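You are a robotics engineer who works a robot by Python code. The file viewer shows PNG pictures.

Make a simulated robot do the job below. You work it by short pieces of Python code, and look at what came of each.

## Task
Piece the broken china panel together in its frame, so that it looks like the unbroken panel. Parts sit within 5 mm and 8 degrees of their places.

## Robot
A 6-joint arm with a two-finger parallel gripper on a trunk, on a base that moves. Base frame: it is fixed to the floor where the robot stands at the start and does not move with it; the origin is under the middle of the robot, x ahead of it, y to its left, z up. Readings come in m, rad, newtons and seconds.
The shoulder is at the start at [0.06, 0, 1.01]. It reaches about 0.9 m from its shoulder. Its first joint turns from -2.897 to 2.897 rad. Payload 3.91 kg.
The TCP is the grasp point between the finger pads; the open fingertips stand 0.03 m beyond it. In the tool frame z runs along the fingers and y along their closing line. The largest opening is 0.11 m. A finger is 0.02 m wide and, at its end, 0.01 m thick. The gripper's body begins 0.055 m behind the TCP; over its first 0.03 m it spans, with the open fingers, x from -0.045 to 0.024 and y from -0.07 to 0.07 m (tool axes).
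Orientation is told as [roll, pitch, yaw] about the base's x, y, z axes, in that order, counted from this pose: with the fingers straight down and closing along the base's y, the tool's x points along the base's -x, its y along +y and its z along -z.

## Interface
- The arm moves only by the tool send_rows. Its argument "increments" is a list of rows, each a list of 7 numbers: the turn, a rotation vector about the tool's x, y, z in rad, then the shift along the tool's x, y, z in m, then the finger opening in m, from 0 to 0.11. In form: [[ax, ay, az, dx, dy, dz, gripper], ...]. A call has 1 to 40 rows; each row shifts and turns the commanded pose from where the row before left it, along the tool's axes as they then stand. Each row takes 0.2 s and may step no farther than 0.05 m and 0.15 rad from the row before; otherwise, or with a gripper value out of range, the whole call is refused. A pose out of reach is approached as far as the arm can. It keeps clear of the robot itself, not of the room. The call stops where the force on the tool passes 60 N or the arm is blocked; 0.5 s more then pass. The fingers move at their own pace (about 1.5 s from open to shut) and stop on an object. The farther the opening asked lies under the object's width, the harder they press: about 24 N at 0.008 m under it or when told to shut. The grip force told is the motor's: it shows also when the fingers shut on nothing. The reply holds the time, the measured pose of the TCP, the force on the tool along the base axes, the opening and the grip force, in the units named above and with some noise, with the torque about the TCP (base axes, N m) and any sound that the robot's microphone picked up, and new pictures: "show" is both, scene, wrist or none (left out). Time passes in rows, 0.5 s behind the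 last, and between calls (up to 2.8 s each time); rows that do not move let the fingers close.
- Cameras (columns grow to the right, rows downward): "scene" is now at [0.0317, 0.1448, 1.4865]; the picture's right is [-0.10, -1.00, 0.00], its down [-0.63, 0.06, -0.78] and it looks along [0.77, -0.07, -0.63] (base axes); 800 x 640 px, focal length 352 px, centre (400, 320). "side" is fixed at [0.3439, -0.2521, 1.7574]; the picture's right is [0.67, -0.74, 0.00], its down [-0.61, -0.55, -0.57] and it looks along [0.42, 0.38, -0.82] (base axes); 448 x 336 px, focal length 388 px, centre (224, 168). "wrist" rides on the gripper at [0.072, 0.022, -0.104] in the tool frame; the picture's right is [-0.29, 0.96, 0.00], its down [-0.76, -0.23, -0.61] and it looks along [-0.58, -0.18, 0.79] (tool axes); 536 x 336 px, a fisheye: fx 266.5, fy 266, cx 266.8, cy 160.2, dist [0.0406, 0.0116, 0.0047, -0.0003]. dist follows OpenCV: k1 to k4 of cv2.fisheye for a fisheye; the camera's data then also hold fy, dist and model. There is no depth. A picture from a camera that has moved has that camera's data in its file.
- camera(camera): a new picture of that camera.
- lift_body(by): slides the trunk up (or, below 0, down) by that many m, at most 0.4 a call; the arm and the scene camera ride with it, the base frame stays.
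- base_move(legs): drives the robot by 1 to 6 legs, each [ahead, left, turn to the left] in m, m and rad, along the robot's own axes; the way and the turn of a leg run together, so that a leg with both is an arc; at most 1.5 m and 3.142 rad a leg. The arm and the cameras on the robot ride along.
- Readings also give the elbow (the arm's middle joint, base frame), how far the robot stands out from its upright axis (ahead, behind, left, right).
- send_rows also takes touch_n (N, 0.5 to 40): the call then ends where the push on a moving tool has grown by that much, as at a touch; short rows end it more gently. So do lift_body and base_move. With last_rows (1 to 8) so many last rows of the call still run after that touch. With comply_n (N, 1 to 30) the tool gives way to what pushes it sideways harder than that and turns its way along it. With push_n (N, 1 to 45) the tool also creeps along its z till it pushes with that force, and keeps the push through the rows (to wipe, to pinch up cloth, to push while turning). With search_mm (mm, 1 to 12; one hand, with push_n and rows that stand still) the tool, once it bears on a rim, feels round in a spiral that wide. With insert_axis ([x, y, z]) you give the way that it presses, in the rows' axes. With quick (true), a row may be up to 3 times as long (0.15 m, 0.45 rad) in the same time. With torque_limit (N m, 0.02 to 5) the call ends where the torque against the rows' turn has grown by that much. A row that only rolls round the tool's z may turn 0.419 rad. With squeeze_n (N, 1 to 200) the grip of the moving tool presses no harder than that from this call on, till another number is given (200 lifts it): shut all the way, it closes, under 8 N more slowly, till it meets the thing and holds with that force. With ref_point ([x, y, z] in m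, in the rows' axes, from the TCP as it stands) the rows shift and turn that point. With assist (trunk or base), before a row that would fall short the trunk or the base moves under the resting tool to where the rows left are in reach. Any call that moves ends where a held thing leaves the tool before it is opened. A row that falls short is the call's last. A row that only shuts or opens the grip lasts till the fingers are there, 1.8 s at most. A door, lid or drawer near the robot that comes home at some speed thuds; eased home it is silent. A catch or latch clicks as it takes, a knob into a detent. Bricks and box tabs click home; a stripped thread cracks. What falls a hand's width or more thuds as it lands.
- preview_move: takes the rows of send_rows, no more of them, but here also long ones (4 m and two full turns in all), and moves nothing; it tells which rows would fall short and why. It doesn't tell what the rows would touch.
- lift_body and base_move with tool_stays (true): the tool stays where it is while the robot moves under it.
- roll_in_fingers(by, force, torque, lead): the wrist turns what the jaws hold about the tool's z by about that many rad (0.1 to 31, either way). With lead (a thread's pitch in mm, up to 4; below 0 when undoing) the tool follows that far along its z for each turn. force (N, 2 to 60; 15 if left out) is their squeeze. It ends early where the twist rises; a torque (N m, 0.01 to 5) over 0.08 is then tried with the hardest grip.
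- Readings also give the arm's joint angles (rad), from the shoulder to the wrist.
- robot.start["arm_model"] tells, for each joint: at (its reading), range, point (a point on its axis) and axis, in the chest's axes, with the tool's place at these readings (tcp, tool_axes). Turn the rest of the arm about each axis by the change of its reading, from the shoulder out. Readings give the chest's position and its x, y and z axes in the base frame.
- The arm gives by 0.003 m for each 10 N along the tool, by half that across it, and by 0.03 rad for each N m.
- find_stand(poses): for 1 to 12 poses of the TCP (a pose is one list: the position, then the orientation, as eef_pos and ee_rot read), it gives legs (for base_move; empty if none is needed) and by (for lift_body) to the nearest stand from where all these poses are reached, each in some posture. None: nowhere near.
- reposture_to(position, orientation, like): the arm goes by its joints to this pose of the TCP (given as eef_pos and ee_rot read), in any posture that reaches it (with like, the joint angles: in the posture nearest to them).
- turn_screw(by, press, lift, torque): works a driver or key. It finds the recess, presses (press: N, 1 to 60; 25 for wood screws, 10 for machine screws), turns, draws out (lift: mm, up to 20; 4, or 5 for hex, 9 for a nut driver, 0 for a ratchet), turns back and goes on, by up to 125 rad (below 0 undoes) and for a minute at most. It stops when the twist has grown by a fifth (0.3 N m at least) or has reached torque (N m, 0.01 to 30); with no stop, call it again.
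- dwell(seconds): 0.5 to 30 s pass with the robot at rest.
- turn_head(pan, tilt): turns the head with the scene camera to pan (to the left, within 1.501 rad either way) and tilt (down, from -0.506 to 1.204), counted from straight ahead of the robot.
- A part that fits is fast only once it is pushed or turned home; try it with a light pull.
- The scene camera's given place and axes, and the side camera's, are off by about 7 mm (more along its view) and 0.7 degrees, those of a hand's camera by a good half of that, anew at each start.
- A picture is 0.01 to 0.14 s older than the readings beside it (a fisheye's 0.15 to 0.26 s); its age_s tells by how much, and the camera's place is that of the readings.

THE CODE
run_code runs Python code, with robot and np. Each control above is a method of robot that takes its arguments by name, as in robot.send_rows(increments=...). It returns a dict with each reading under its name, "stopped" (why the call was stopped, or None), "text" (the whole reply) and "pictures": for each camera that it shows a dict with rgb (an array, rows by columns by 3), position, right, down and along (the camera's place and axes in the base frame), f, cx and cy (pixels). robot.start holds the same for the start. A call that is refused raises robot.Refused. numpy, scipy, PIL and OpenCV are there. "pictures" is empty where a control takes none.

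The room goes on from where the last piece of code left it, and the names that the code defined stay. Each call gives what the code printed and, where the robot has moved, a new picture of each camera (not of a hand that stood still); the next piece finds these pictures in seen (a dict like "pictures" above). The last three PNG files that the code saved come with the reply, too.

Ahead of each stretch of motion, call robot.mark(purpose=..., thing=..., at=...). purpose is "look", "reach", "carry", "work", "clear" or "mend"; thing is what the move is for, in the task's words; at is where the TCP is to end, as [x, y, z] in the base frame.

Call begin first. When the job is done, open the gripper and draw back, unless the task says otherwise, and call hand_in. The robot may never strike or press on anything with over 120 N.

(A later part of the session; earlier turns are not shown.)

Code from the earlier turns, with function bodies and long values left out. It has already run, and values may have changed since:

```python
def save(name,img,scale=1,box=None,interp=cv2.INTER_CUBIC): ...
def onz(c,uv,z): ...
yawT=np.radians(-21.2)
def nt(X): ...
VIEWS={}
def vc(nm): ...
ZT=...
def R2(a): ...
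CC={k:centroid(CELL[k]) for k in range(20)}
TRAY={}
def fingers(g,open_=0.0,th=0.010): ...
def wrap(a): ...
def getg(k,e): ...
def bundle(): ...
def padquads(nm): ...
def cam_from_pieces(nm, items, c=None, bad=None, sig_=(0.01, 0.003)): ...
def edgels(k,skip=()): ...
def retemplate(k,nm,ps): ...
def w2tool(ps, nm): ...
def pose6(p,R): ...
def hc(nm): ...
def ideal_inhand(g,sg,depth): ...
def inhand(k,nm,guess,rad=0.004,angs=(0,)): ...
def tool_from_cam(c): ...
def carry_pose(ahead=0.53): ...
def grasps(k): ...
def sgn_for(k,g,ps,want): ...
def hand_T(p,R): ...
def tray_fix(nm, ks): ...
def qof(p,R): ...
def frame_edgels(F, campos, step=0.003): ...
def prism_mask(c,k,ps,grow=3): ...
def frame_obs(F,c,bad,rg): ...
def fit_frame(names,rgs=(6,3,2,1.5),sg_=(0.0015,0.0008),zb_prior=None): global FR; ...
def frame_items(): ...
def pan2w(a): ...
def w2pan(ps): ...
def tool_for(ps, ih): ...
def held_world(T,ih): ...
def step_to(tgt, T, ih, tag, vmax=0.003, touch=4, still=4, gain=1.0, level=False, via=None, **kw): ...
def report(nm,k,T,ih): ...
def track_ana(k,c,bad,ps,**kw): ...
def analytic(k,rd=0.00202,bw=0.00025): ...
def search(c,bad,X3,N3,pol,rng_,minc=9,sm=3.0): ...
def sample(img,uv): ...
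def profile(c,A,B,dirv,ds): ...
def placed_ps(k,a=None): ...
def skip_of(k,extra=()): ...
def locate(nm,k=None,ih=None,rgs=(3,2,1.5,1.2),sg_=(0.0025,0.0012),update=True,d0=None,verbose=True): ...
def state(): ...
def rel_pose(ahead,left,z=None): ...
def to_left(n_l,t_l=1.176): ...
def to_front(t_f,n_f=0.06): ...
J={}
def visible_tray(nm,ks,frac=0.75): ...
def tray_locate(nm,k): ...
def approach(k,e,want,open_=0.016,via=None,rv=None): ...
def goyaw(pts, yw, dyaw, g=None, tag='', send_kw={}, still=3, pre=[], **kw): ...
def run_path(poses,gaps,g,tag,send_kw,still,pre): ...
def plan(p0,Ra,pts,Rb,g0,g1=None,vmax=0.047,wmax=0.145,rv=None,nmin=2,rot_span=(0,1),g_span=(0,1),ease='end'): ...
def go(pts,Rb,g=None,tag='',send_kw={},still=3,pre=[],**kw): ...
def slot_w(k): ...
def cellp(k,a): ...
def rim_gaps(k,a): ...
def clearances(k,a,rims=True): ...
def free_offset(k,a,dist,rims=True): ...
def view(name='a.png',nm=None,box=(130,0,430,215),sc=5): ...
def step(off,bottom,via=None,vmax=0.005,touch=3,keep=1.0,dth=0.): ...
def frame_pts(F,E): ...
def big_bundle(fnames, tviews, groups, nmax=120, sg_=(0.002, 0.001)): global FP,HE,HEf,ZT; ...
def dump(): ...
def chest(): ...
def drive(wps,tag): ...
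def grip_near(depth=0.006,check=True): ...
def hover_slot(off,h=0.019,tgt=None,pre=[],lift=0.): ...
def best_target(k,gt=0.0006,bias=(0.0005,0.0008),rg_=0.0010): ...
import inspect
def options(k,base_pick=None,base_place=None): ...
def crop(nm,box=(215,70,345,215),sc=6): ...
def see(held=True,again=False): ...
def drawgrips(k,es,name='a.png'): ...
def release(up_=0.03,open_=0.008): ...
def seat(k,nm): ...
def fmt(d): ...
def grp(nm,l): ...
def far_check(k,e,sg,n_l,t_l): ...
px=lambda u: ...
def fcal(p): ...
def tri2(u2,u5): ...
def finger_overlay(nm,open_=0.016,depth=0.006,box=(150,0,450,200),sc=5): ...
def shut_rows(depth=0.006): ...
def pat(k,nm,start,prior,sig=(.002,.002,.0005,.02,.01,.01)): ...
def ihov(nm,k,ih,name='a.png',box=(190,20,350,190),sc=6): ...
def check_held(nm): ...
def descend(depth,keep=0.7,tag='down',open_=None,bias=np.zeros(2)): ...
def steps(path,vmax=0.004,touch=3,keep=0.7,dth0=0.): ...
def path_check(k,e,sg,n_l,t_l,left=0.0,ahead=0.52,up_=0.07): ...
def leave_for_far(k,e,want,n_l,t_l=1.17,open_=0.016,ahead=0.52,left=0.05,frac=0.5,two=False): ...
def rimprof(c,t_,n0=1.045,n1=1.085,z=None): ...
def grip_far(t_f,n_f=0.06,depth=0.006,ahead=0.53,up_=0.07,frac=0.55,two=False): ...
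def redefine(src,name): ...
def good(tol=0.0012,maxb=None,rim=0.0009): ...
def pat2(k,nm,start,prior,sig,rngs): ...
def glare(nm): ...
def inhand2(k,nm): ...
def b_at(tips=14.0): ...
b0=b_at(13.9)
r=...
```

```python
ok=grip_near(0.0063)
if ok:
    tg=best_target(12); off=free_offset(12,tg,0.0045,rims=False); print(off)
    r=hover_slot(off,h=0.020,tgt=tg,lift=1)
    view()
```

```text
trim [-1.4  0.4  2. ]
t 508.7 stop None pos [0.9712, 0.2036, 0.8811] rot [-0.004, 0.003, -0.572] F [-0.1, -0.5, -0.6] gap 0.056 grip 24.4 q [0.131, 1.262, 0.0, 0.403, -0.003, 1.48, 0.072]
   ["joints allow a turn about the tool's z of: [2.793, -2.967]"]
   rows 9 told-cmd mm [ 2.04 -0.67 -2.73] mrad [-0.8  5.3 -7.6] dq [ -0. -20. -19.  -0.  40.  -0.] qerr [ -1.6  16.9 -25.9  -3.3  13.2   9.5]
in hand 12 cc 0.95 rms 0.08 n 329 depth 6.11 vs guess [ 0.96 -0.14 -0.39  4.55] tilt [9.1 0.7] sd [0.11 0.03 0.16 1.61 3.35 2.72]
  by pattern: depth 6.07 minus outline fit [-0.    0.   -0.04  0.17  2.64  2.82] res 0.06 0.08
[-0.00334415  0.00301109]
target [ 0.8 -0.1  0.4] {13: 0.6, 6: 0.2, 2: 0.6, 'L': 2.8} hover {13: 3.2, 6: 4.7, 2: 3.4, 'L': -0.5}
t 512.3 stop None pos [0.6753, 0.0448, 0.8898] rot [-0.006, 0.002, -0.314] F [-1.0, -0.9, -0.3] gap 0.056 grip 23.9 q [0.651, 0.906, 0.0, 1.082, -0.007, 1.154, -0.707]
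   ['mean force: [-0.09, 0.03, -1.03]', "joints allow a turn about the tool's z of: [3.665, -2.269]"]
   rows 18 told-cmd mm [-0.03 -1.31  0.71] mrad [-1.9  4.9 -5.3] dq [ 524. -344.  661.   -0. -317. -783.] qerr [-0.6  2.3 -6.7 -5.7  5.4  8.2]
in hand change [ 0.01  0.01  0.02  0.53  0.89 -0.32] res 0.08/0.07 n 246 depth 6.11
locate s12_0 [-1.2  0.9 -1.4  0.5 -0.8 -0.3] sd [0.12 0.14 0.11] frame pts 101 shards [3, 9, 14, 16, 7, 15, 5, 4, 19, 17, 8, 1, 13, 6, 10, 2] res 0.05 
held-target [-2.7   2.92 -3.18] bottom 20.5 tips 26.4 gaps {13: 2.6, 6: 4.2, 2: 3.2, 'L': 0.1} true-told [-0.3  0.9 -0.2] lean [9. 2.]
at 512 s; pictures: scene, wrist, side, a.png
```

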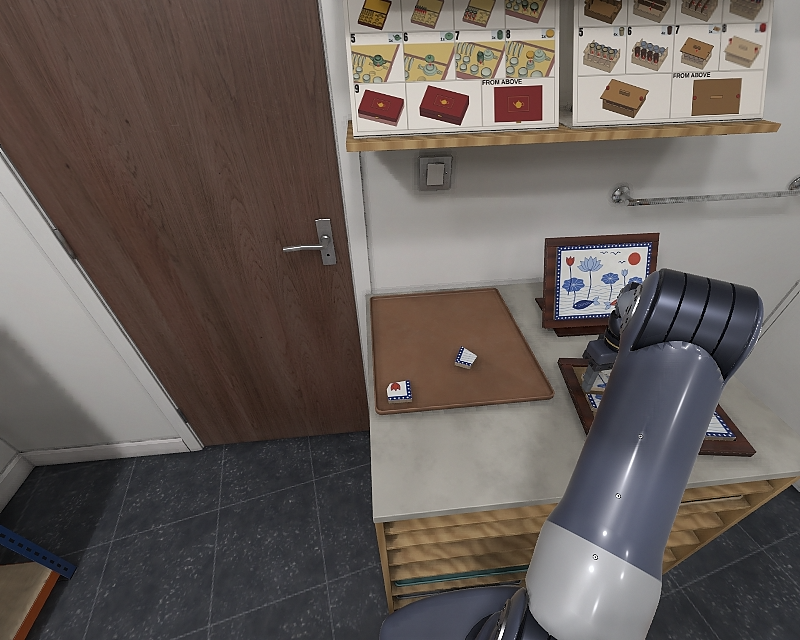

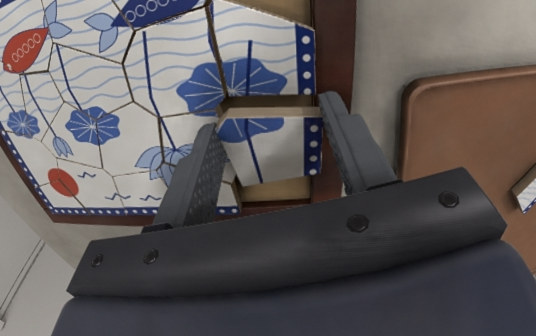

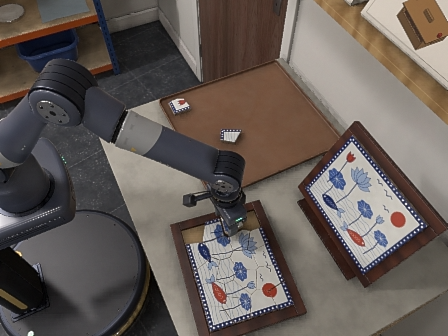

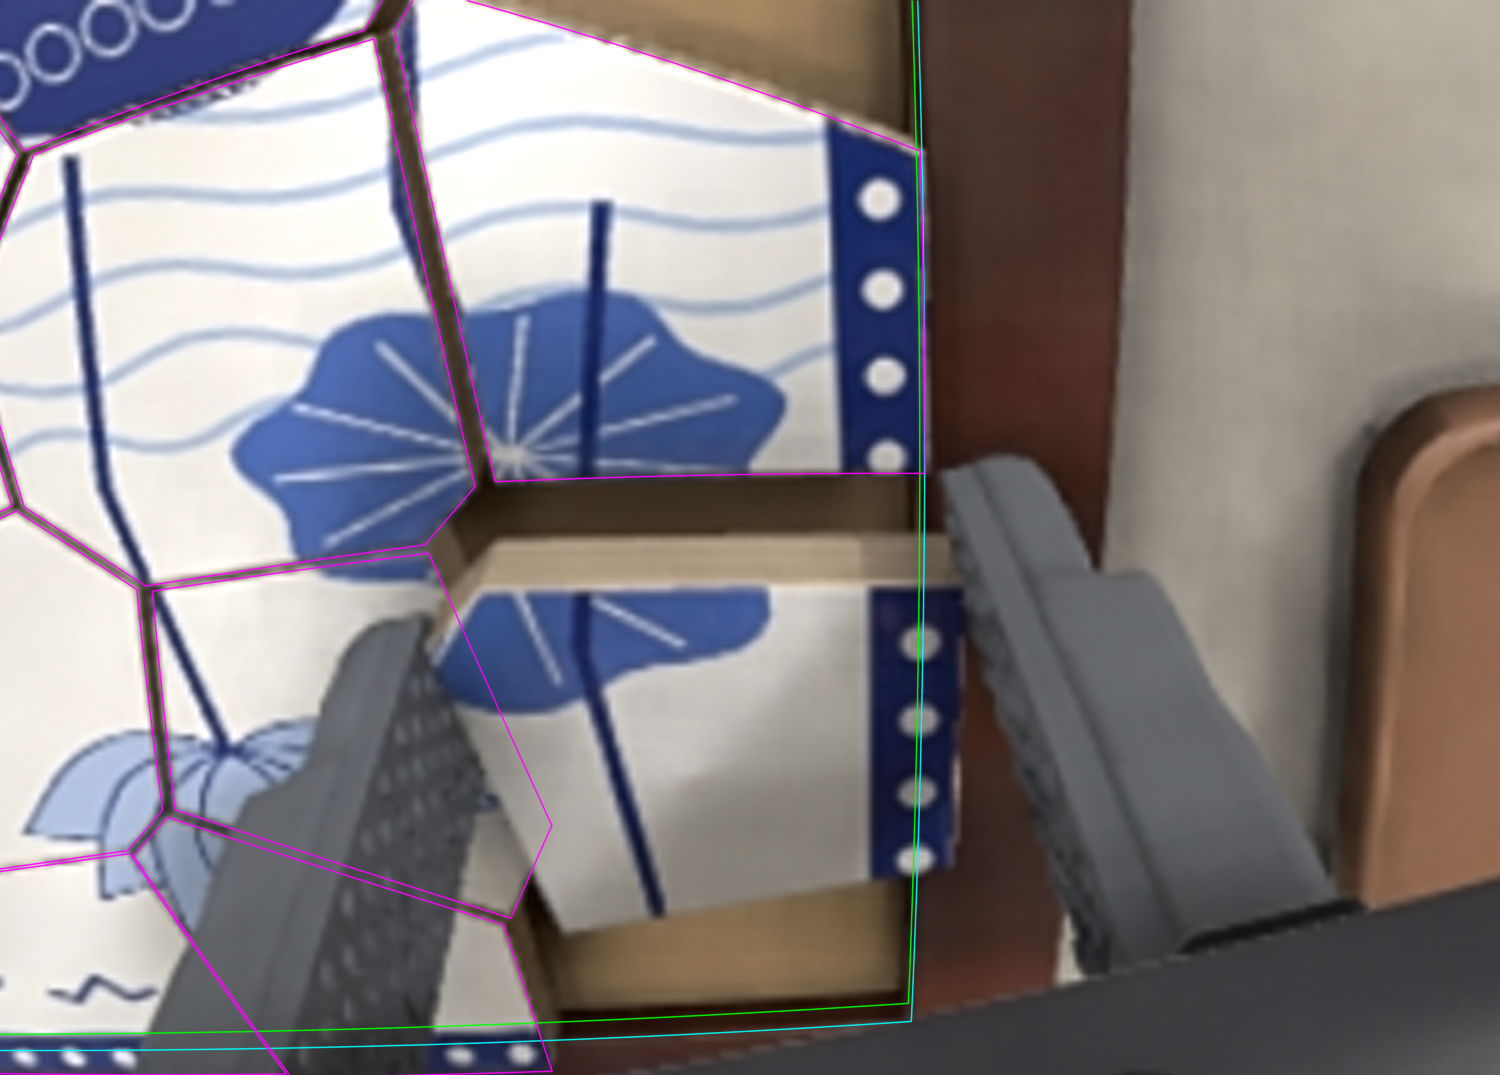

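```python
J['tgt']=best_target(12)+np.array([-0.0003,0.0002,0]); print(fmt(clearances(12,J['tgt']))); b0=b_at(14.0); print(b0)
r=steps([((-2.4,2.4),b0+4),((-1.9,1.8),b0),((0,0),b0)],keep=0.8)
if good(tol=0.0010,rim=0.0015): r=release(); view(); dump()
```

```text
{13: 0.8, 6: 0.6, 2: 0.7, 'L': 2.5}
8.0775162355845
step mm [ -3.62  -0.99 -12.3 ] mrad 2.1
t 514.5 stop None pos [0.6724, 0.0436, 0.8758] rot [-0.004, 0.002, -0.314] F [0.8, 0.4, 1.1] gap 0.056 grip 24.2 q [0.66, 0.922, 0.0, 1.096, -0.005, 1.124, -0.716]
   ['mean force: [0.49, 0.27, 0.63]', "joints allow a turn about the tool's z of: [3.665, -2.269]"]
   rows 10 told-cmd mm [ 0.32 -1.47 -0.43] mrad [-2.2  4.2 -6.1] dq [  6.  15.  13.  -0. -28.  -9.] qerr [-0.9  4.3 -6.8 -5.3  2.8  9.3]
in hand change [ 0.01  0.01  0.02  0.55  1.02 -0.43] res 0.08/0.07 n 246 depth 6.11
locate s12_1 [-0.   0.5  0.6 -0.2 -1.1 -0.8] sd [0.12 0.12 0.1 ] frame pts 56 shards [3, 9, 14, 16, 7, 15, 5, 4, 19, 17, 8, 13, 6, 10, 2] res 0.05 
held-target [ 0.87 -0.23 -3.63] bottom 7.2 tips 13.2 gaps {13: 0.1, 6: -0.1, 2: 0.4, 'L': 3.3} true-told [-1.2  0.7 -0. ] lean [10.  2.]
t 516.5 stop None pos [0.6729, 0.0448, 0.9065] rot [-0.003, 0.003, -0.317] F [0.3, 0.3, 0.0] gap 0.0649 grip 0.1 q [0.656, 0.881, 0.0, 1.068, -0.005, 1.192, -0.714]
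   ['mean force: [0.01, -0.5, -0.08]', "joints allow a turn about the tool's z of: [3.665, -2.269]"]
   rows 8 told-cmd mm [-0.08 -0.52  0.67] mrad [-0.4  3.1 -6.6] dq [ -0. -42. -22.   0.  64.  -0.] qerr [-0.4  0.8 -3.7 -3.1  4.1  8.2]
locate r12 [ 0.1 -0.3 -0.8  0.   0.6 -0. ] sd [0.13 0.16 0.11] frame pts 150 shards [3, 9, 14, 16, 7, 15, 5, 4, 19, 17, 8, 18, 1, 13, 6, 10, 2, 12] res 0.05  12 moved [-0.4, -0.6, 6.4] (sd 0.09 n 220)
seat: height 0.25 tilt [3. 8.] sd [0.3 5.7 5. ] res 0.10 n 299
seat: height 0.29 tilt [ 6. -2.] sd [0.3 9.8 9.5] res 0.10 n 252
gaps {13: 0.6, 6: 0.1, 2: 0.1, 'L': 2.9}
laid: {3: [1.7, 1.1, 0.5], 9: [-0.3, 1.3, -5.0], 14: [-0.1, 1.2, -5.6], 16: [0.4, 0.6, 2.5], 7: [0.6, 1.8, -8.8], 15: [0.8, -0.3, -4.6], 5: [0.7, 1.0, -7.0], 4: [1.0, 0.4, 0.5], 19: [1.1, 0.9, 5.2], 17: [1.0, 1.6, 0.1], 8: [1.8, 1.1, 3.9], 18: [-0.0, 1.5, -8.1], 1: [1.3, 0.7, -2.7], 13: [0.2, 0.6, -2.4], 6: [0.8, 0.5, 2.2], 10: [2.0, 1.1, 12.3], 2: [-0.8, 0.3, 6.2], 12: [1.0, -0.8, 3.1]}
at 517 s; pictures: scene, wrist, side, a.png
```

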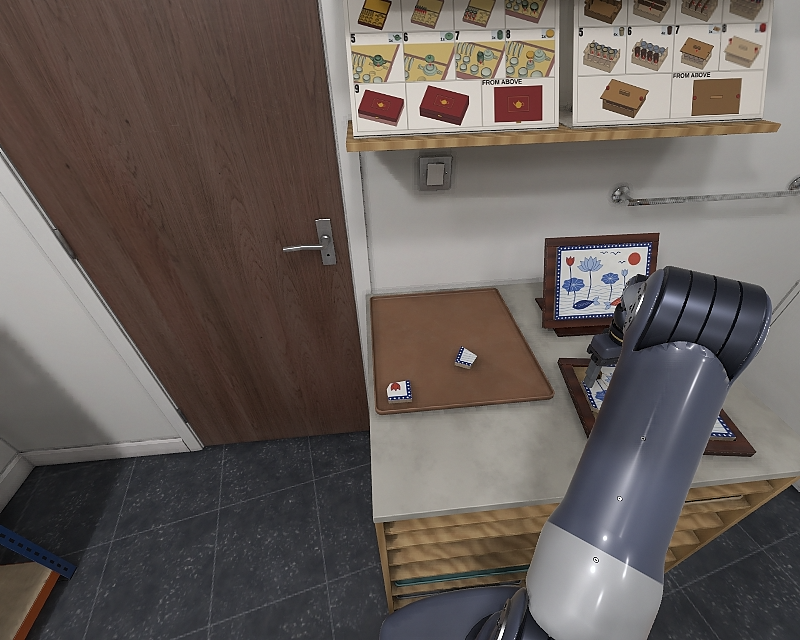

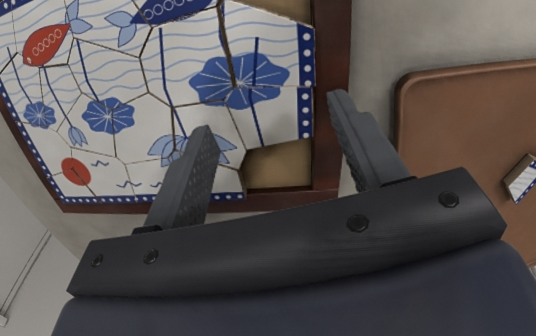

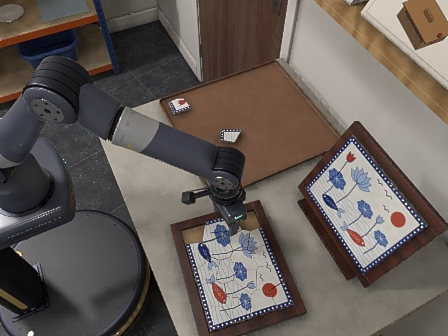

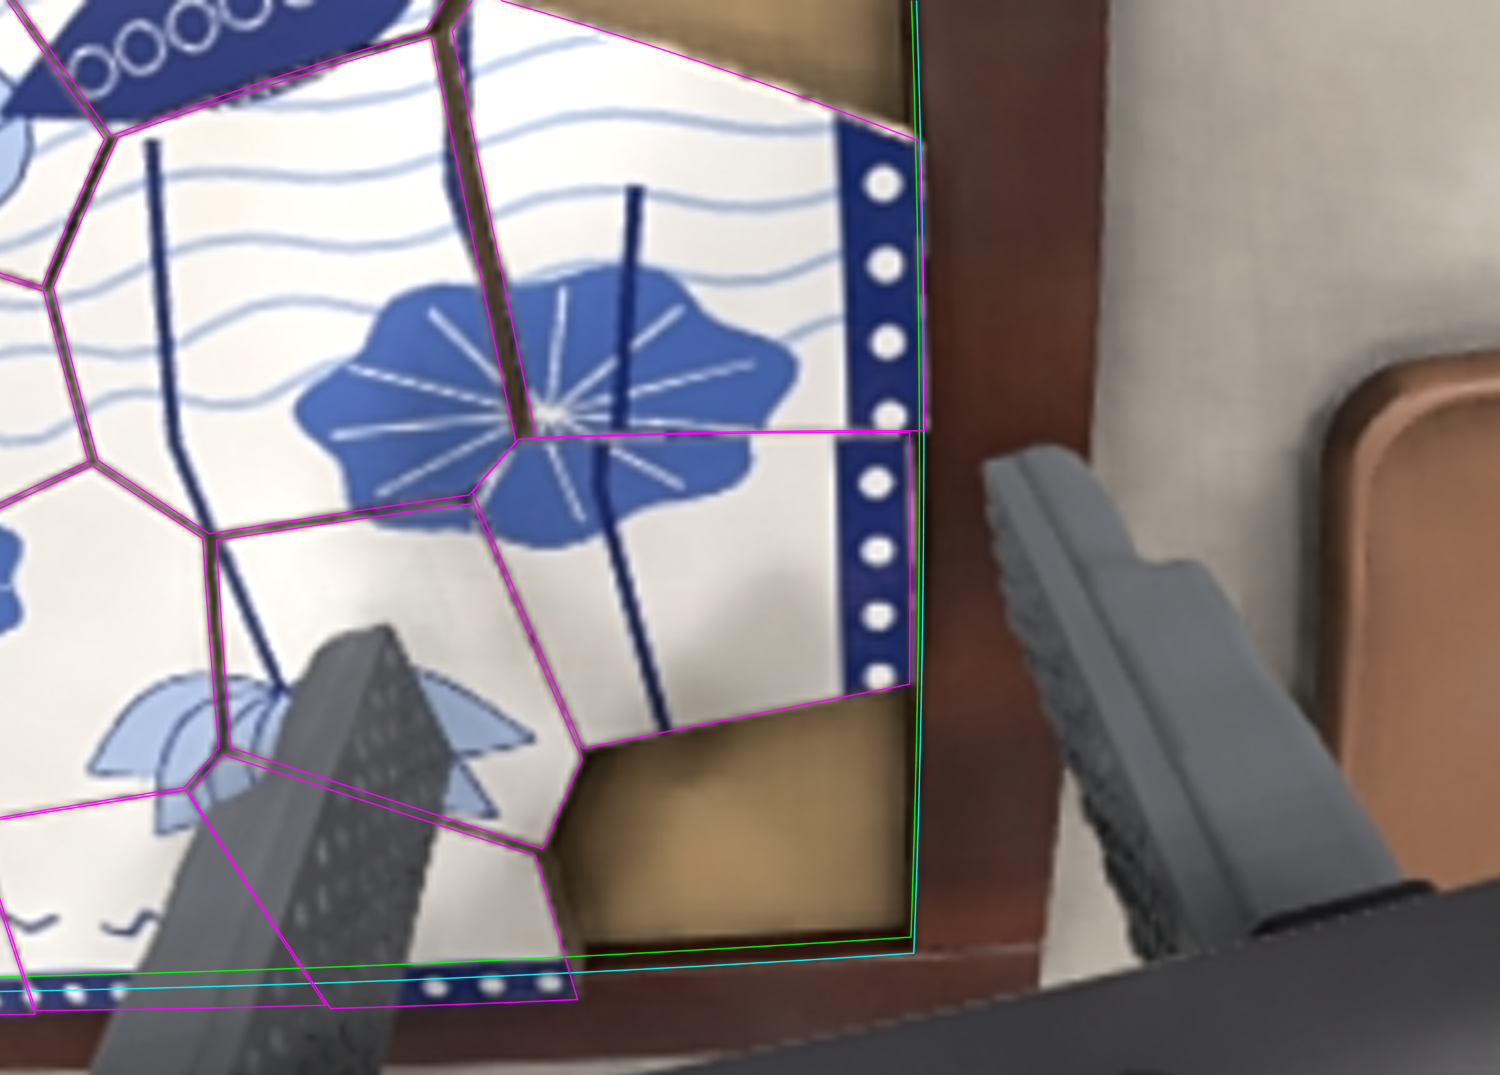

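```python
drawgrips(0,[3,4],'a.png'); drawgrips(11,[2,3],'b.png'); options(11)
for k in (0,11):
    tg=best_target(k); print(k,np.round((tg-np.r_[CC[k],0])*1000,1),fmt(clearances(k,tg)),fmt(clearances(k,np.r_[CC[k],0])))
g=getg(0,3)
for f in fingers(g,0.008): print(np.round([nt(np.r_[w,0]) for w in f@R2(TRAY[0][2]).T+TRAY[0][:2]],4).tolist())
c=vc('h1'); print([np.round(nt(onz(c,np.array(u,float),ZT-0.004)),4) for u in ((470,60),(440,95),(400,135))]); save('c.png',VIEWS['h1']['rgb'],2)
```

```text
11 e2 w 57.8 com -8.1 room (np.float64(106.7), 0) over [[2], []]
     sg +1 pick -142 q7  2.37 err 0.0000 | place -123 q7  1.42 err 0.0000  turn -0.95
     sg -1 pick   38 q7 -0.77 err 0.0000 | place   57 q7 -1.72 err 0.0000  turn -0.94
11 e3 w 48.6 com 14.2 room (np.float64(130.4), 0) over [[], [6, 10, 2]]
     sg +1 pick  -28 q7  0.35 err 0.0000 | place   -9 q7 -0.57 err 0.0000  turn -0.92
     sg -1 pick  152 q7 -2.79 err 0.0000 | place  171 q7 -3.00 err 0.3936  turn -0.21
11 e0 w 63.2 com 20.9 room (np.float64(103.7), 0) over [[], [2]]
     sg +1 pick   62 q7 -1.17 err 0.0000 | place   81 q7 -2.11 err 0.0000  turn -0.93
     sg -1 pick -118 q7  1.97 err 0.0000 | place  -99 q7  1.03 err 0.0000  turn -0.93
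11 e1 w 51.8 com -31.0 room (np.float64(165.3), 0) over [[6, 10, 2], [2]]
     sg +1 pick  141 q7 -2.60 err 0.0000 | place  160 q7 -3.00 err 0.3013  turn -0.40
     sg -1 pick  -39 q7  0.54 err 0.0000 | place  -20 q7 -0.36 err 0.0000  turn -0.90
0 [ 0.9 -0.2  0.5] {1: 1.6, 13: 0.1, 12: 1.6, 'L': 2.9, 'T': 2.1} {1: 2.5, 13: 1.1, 12: 2.0, 'L': 2.0, 'T': 1.9}
11 [ 2.3 -0.4  2.2] {6: 7.0, 10: 0.5, 2: 0.5, 'L': 4.2, 'B': 1.4} {6: 7.6, 10: 2.7, 2: 1.0, 'L': 2.0, 'B': 1.9}
[[0.687, 0.71], [0.667, 0.711], [0.667, 0.693], [0.687, 0.692]]
[[0.688, 0.767], [0.668, 0.767], [0.669, 0.785], [0.689, 0.785]]
[array([0.645, 0.809]), array([0.675, 0.812]), array([0.713, 0.813])]
at 517 s; pictures: a.png, b.png, c.png
```

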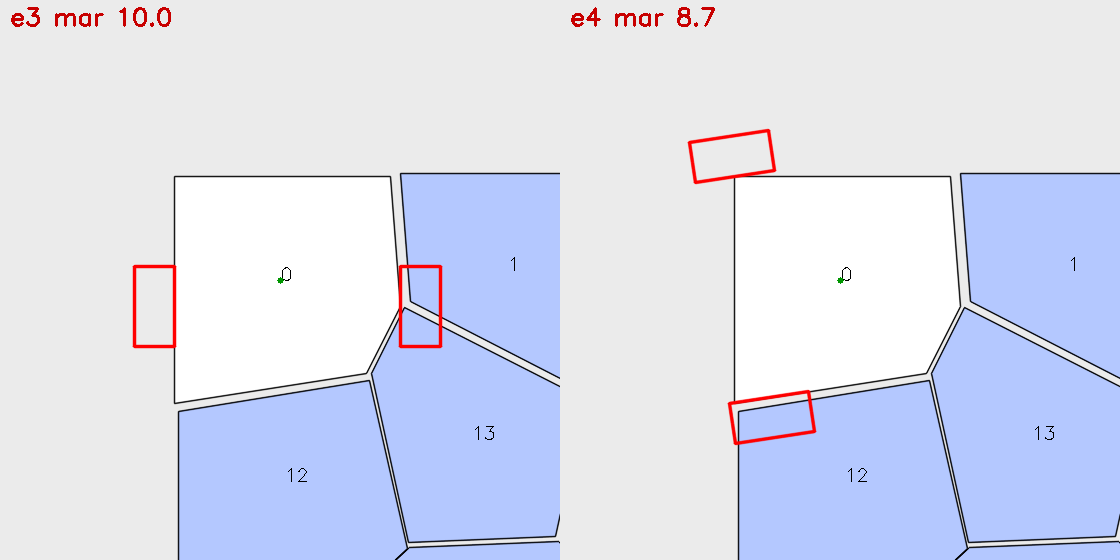

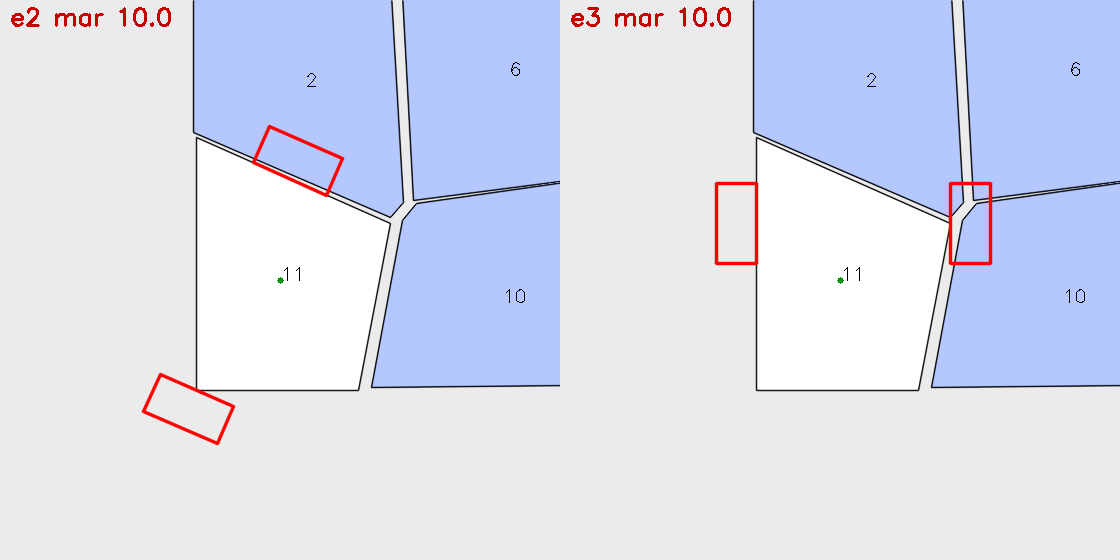

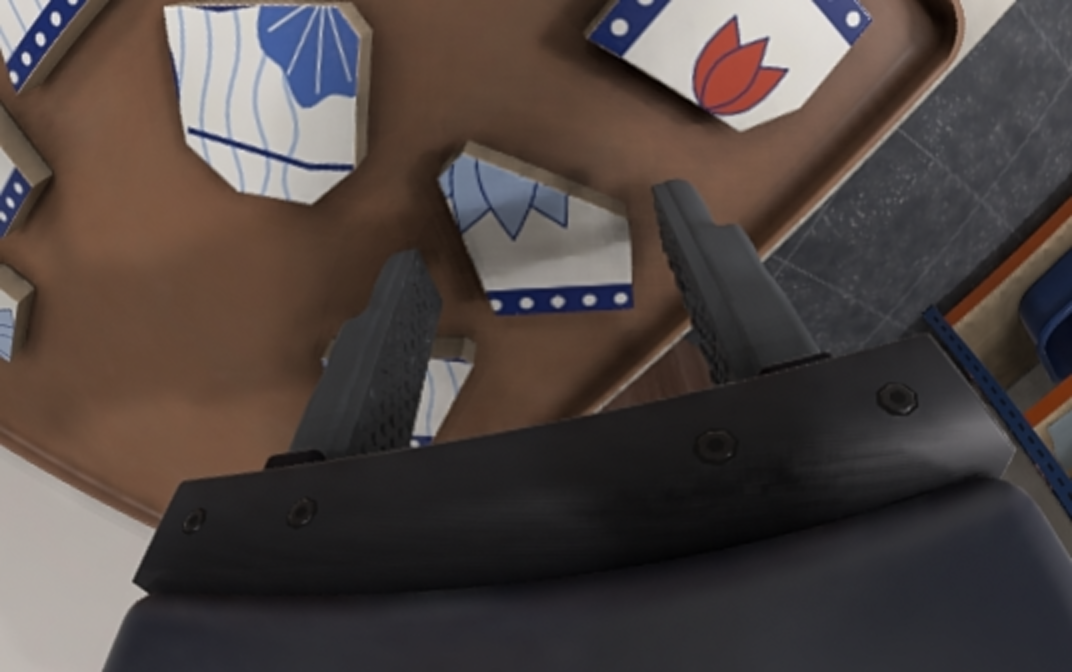

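```python
r=approach(0,3,yawT+np.radians(-1),open_=0.016)
if not r['stopped']:
    finger_overlay('h0',0.013)
```

```text
q [-0.21  0.82  0.    1.28 -0.    1.04  0.23] ik 0.0000 shelf 0.299 finger room (np.float64(103.2), 11) reach 0.527
t 521.0 stop None pos [0.9004, 0.4418, 0.8779] rot [-0.01, 0.004, -0.394] F [-0.2, 0.2, -0.5] gap 0.072 grip 0.1 q [-0.211, 0.833, 0.0, 1.264, -0.009, 1.052, 0.237]
   ['mean force: [0.09, -0.03, 0.04]', "joints allow a turn about the tool's z of: [2.793, -3.142]"]
   rows 19 told-cmd mm [ 2.72 -0.46 -2.92] mrad [-6.8  7.5 -5.2] dq [-871.  -56.  199.    0. -143.  955.] qerr [ -3.1  13.8 -15.7  -9.1   8.2  12.9]
tray h0 [0] cc 0.86 [-3.7  0.  -0.7  0.2 -1.2 -0.8] res 0.10
shard vs map [-0.01  0.01  0.06 -0.05  1.56  0.98] res 0.11
[[0.687, 0.71], [0.667, 0.711], [0.667, 0.694], [0.687, 0.694]]
[[0.688, 0.767], [0.668, 0.767], [0.669, 0.784], [0.689, 0.783]]
at 521 s; pictures: scene, wrist, side, a.png
```

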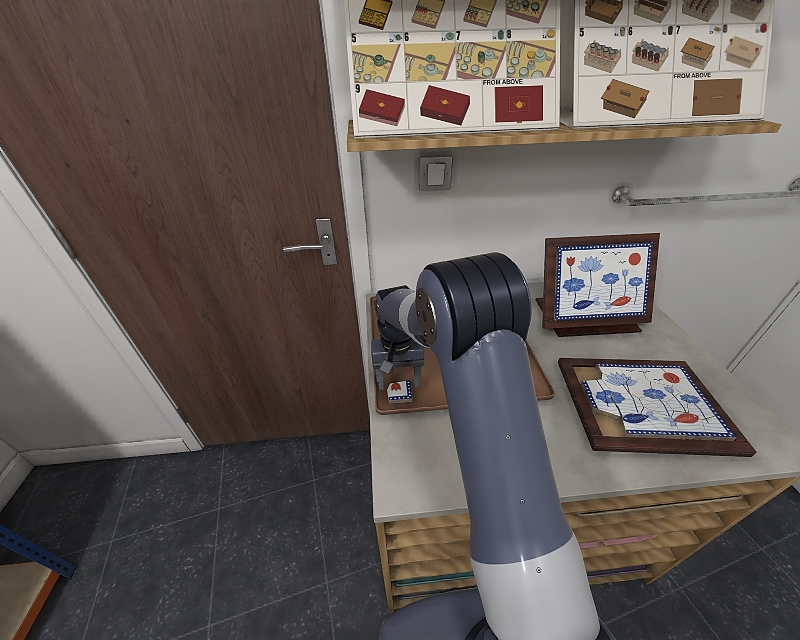

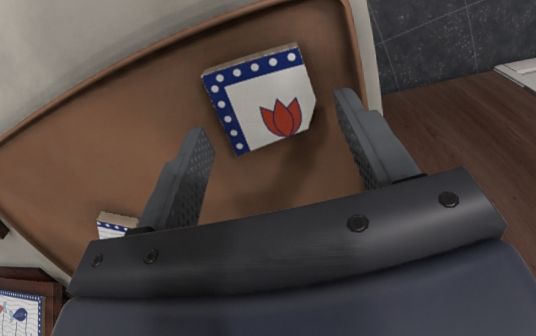

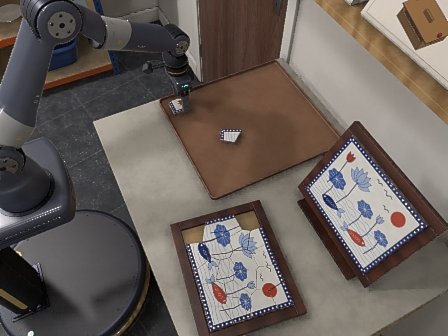

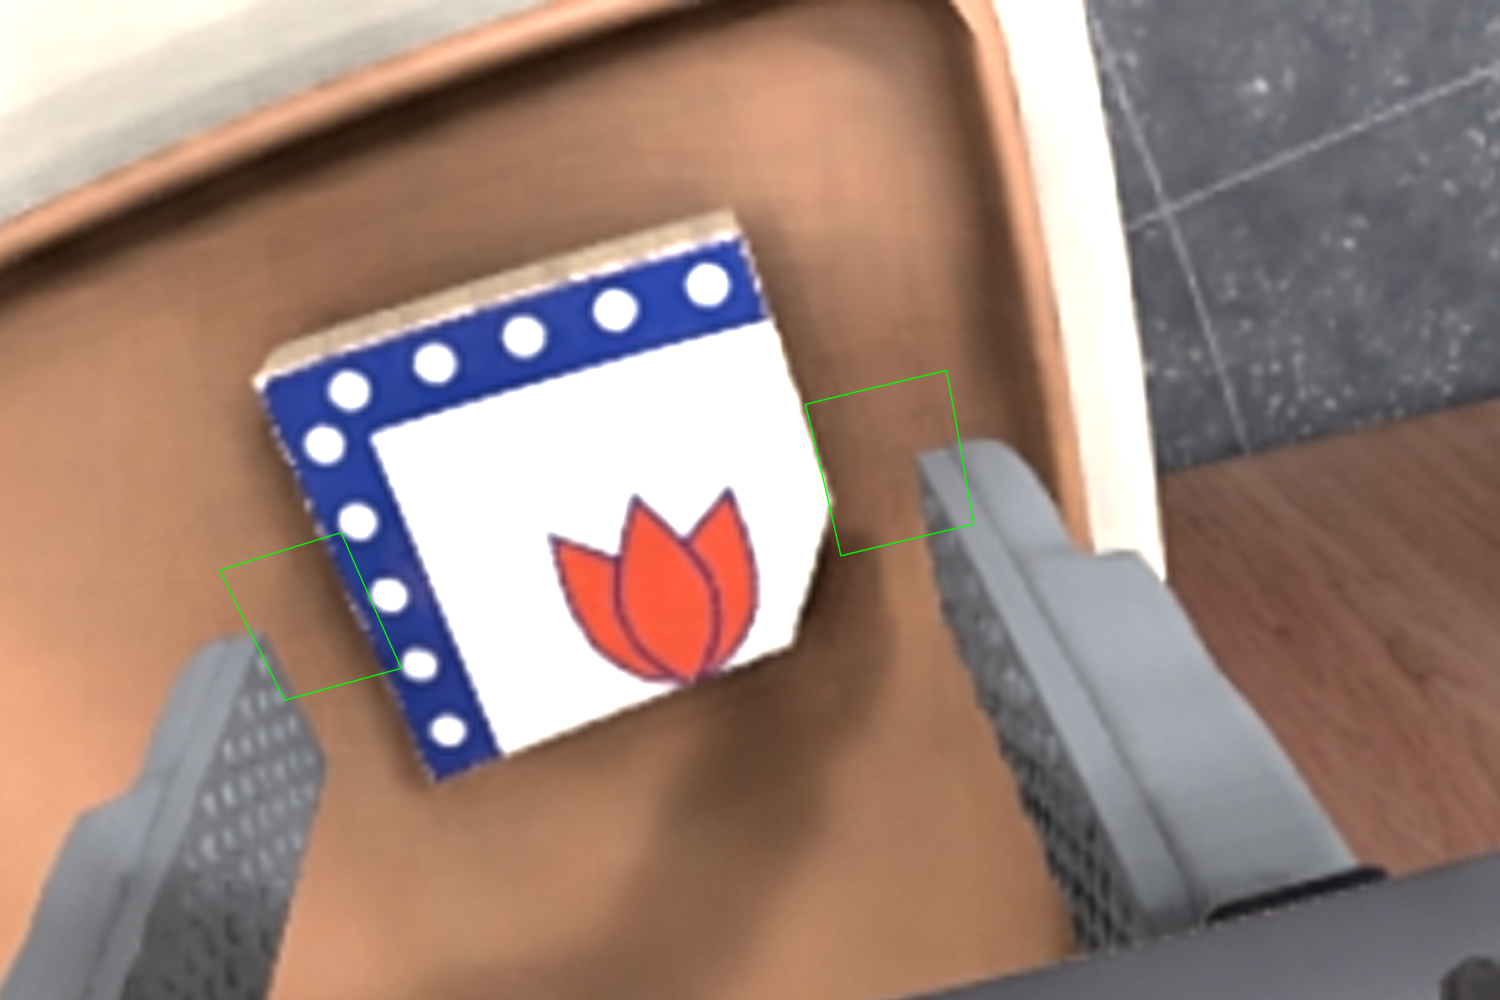

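```python
src=inspect.getsource(hover_slot).replace("lift=0.):","lift=0.,q7=0.,wmax=0.125):").replace("np.r_[qn[:6],0]","np.r_[qn[:6],q7]").replace("wmax=0.125,ease","wmax=wmax,ease")
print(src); redefine(src,'hover_slot')
r=descend(0.0066,keep=0.7)
```

```text
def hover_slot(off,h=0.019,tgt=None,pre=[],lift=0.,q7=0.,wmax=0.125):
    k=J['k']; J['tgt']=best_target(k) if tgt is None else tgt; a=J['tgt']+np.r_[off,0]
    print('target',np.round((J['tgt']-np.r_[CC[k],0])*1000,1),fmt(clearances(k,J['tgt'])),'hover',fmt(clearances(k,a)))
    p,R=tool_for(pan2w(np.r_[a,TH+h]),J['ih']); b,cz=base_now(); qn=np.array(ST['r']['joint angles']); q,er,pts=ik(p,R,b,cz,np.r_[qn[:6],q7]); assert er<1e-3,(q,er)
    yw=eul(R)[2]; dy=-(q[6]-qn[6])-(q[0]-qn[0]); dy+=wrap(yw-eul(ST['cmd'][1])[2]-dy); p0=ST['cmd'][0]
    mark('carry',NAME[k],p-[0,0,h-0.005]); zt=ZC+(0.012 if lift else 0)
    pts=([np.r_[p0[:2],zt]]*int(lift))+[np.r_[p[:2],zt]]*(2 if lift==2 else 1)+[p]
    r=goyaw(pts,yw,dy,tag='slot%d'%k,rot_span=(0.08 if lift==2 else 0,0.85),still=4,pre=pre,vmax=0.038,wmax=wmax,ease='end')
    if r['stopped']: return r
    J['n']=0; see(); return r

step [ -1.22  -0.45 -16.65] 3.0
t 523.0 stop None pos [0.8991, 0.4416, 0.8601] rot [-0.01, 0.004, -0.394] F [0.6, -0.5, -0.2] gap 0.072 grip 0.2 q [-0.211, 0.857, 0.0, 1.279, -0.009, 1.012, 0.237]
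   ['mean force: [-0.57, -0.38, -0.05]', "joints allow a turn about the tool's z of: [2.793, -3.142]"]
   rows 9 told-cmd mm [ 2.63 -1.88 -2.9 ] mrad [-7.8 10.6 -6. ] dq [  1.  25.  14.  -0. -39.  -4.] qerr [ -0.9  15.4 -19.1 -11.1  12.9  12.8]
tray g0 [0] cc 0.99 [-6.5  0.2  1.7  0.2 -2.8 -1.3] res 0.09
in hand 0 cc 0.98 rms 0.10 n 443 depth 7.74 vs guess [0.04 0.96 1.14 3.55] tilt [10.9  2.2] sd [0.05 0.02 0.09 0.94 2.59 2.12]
at 523 s; pictures: scene, wrist, side
```

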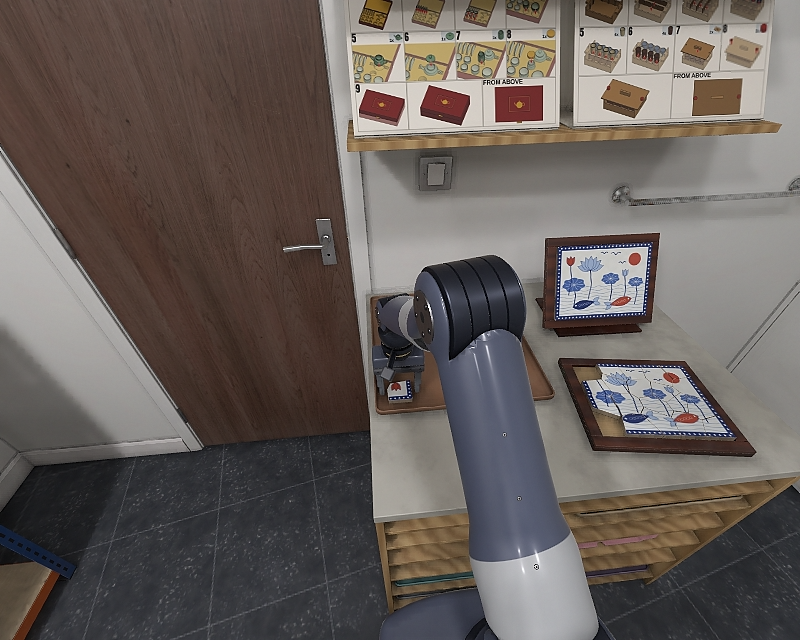

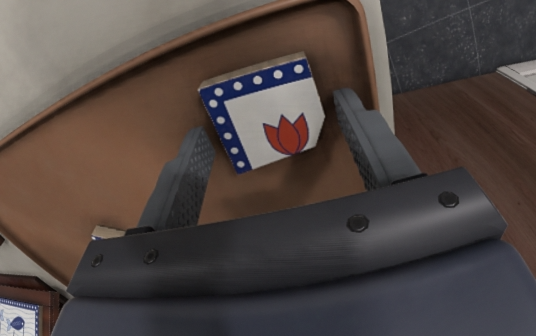

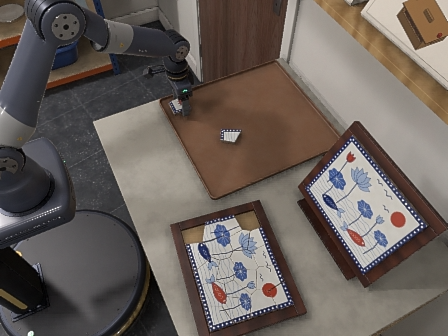

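```python
ok=grip_near(0.0072)
if ok:
    tg=np.r_[CC[0],0]+np.array([0.2,-0.1,0])/1000
    r=hover_slot(np.array([-0.0025,0.0025]),h=0.021,tgt=tg,lift=1,q7=2.6,wmax=0.135)
    view()
```

```text
t 524.8 stop None pos [0.901, 0.441, 0.8794] rot [-0.011, 0.004, -0.394] F [-0.2, -0.3, -1.0] gap 0.0559 grip 24.1 q [-0.209, 0.831, 0.0, 1.258, -0.009, 1.059, 0.236]
   ["joints allow a turn about the tool's z of: [2.793, -3.142]"]
   rows 6 told-cmd mm [ 4.35 -2.   -3.23] mrad [-8.1  7.7 -7.5] dq [ -0. -33. -11.   0.  44.  -0.] qerr [ -1.2  18.5 -23.3 -10.5  11.2  13.8]
in hand 0 cc 0.95 rms 0.08 n 385 depth 7.41 vs guess [ 0.12 -0.09 -0.34 -2.05] tilt [10.   0.5] sd [0.06 0.03 0.12 0.99 3.15 2.33]
  by pattern: depth 7.55 minus outline fit [-0.06  0.03  0.15  0.53  2.5   0.07] res 0.10 0.08
target [ 0.2 -0.1  0. ] {1: 2.3, 13: 0.8, 12: 1.8, 'L': 2.2, 'T': 2.0} hover {1: 4.6, 13: 4.2, 12: 4.7, 'L': -0.3, 'T': -0.5}
t 533.1 stop None pos [0.725, 0.0135, 0.8886] rot [0.006, -0.001, 2.618] F [0.1, 0.7, -1.0] gap 0.0559 grip 24.1 q [0.609, 1.051, 0.0, 0.803, -0.005, 1.288, 2.683]
   ['mean force: [-0.05, -0.17, -1.04]', "joints allow a turn about the tool's z of: [0.175, -5.585]"]
   rows 38 told-cmd mm [ 0.9  -2.42  0.89] mrad [-3.9  3.3  0.5] dq [  749.   201.  -381. -2863.  2416.  -319.] qerr [ -0.7   5.7 -14.   -5.1   7.    1.6]
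in hand change [ 0.03  0.   -0.03  0.18  1.01 -0.45] res 0.09/0.08 n 313 depth 7.45
locate s0_0 [-2.2 -0.9  0.1  1.  -0.4  0.2] sd [0.14 0.18 0.14] frame pts 23 shards [3, 9, 14, 16, 7, 15, 5, 4, 19, 18, 1, 13, 6, 2, 12] res 0.07 
held-target [0.1  4.12 0.05] bottom 21.6 tips 26.2 gaps {1: 1.9, 13: 2.6, 12: 5.8, 'L': 2.3, 'T': -2.1} true-told [-0.7 -0.6 -0.2] lean [-12.  10.]
at 533 s; pictures: scene, wrist, side, a.png
```

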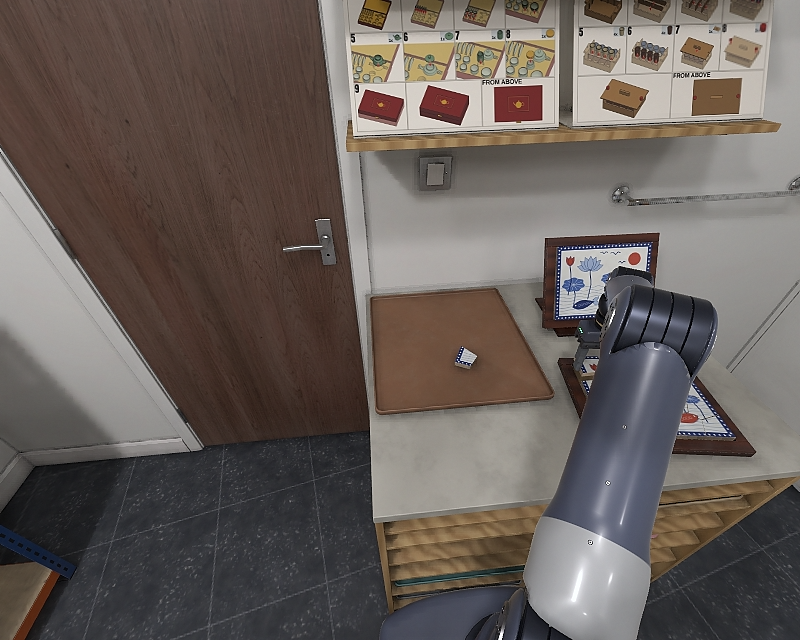

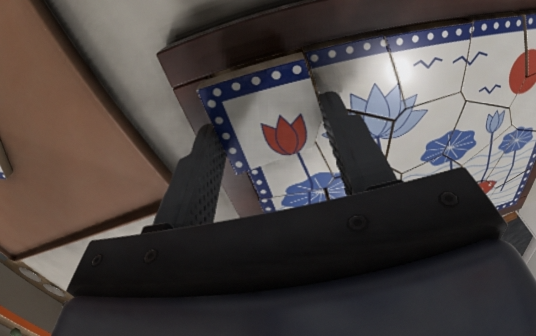

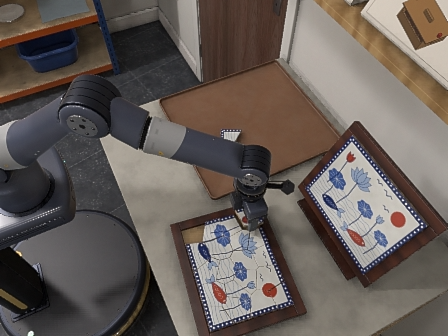

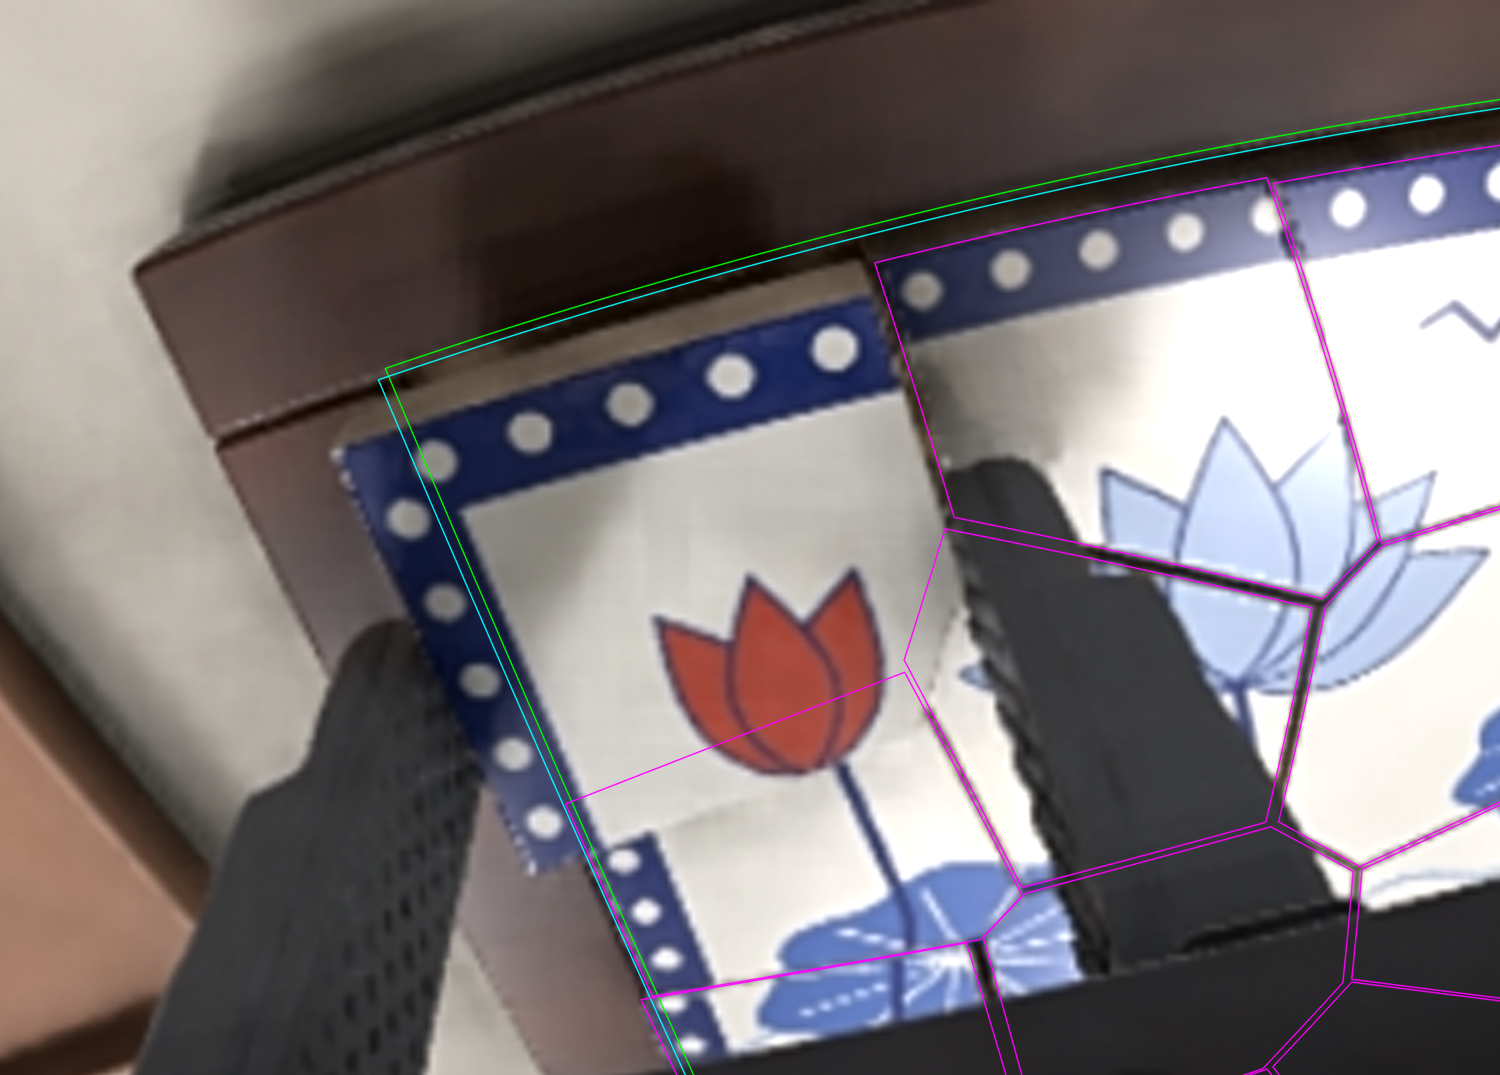

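```python
b0=b_at(14.0); print(b0)
r=steps([((-1.2,3.0),b0+4),((-1.2,2.0),b0),((0,-0.1),b0)],keep=0.85)
if good(tol=0.0012,rim=0.0013): r=release(); view(); dump()
```

```text
9.424820795538299
step mm [ -3.47   1.83 -12.07] mrad 0.0
t 535.3 stop None pos [0.7228, 0.0183, 0.8772] rot [0.006, -0.001, 2.618] F [0.5, -0.1, -1.9] gap 0.0559 grip 23.8 q [0.611, 1.051, 0.0, 0.838, -0.005, 1.251, 2.681]
   ['mean force: [0.27, 0.35, -0.9]', "joints allow a turn about the tool's z of: [0.175, -5.585]"]
   rows 10 told-cmd mm [0.01 0.06 1.7 ] mrad [-2.3  4.3 -0.4] dq [  3.   5.  29.  -0. -34.  -3.] qerr [-1.7 -2.  -1.5 -5.1  4.   3.7]
in hand change [ 0.03  0.   -0.03  0.23  1.23 -0.52] res 0.09/0.08 n 318 depth 7.45
locate s0_1 [ 0.3  0.4 -0.1  0.6 -1.2 -0.2] sd [0.13 0.16 0.13] frame pts 22 shards [14, 16, 7, 15, 5, 4, 17, 18, 1, 13, 12] res 0.07 
held-target [-1.39 -0.63  0.18] bottom 10.0 tips 14.6 gaps {1: 3.7, 13: 1.8, 12: 1.3, 'L': 0.8, 'T': 2.6} true-told [ 0.3 -1.2 -0.6] lean [-13.  10.]
at 535 s; pictures: scene, wrist, side
```

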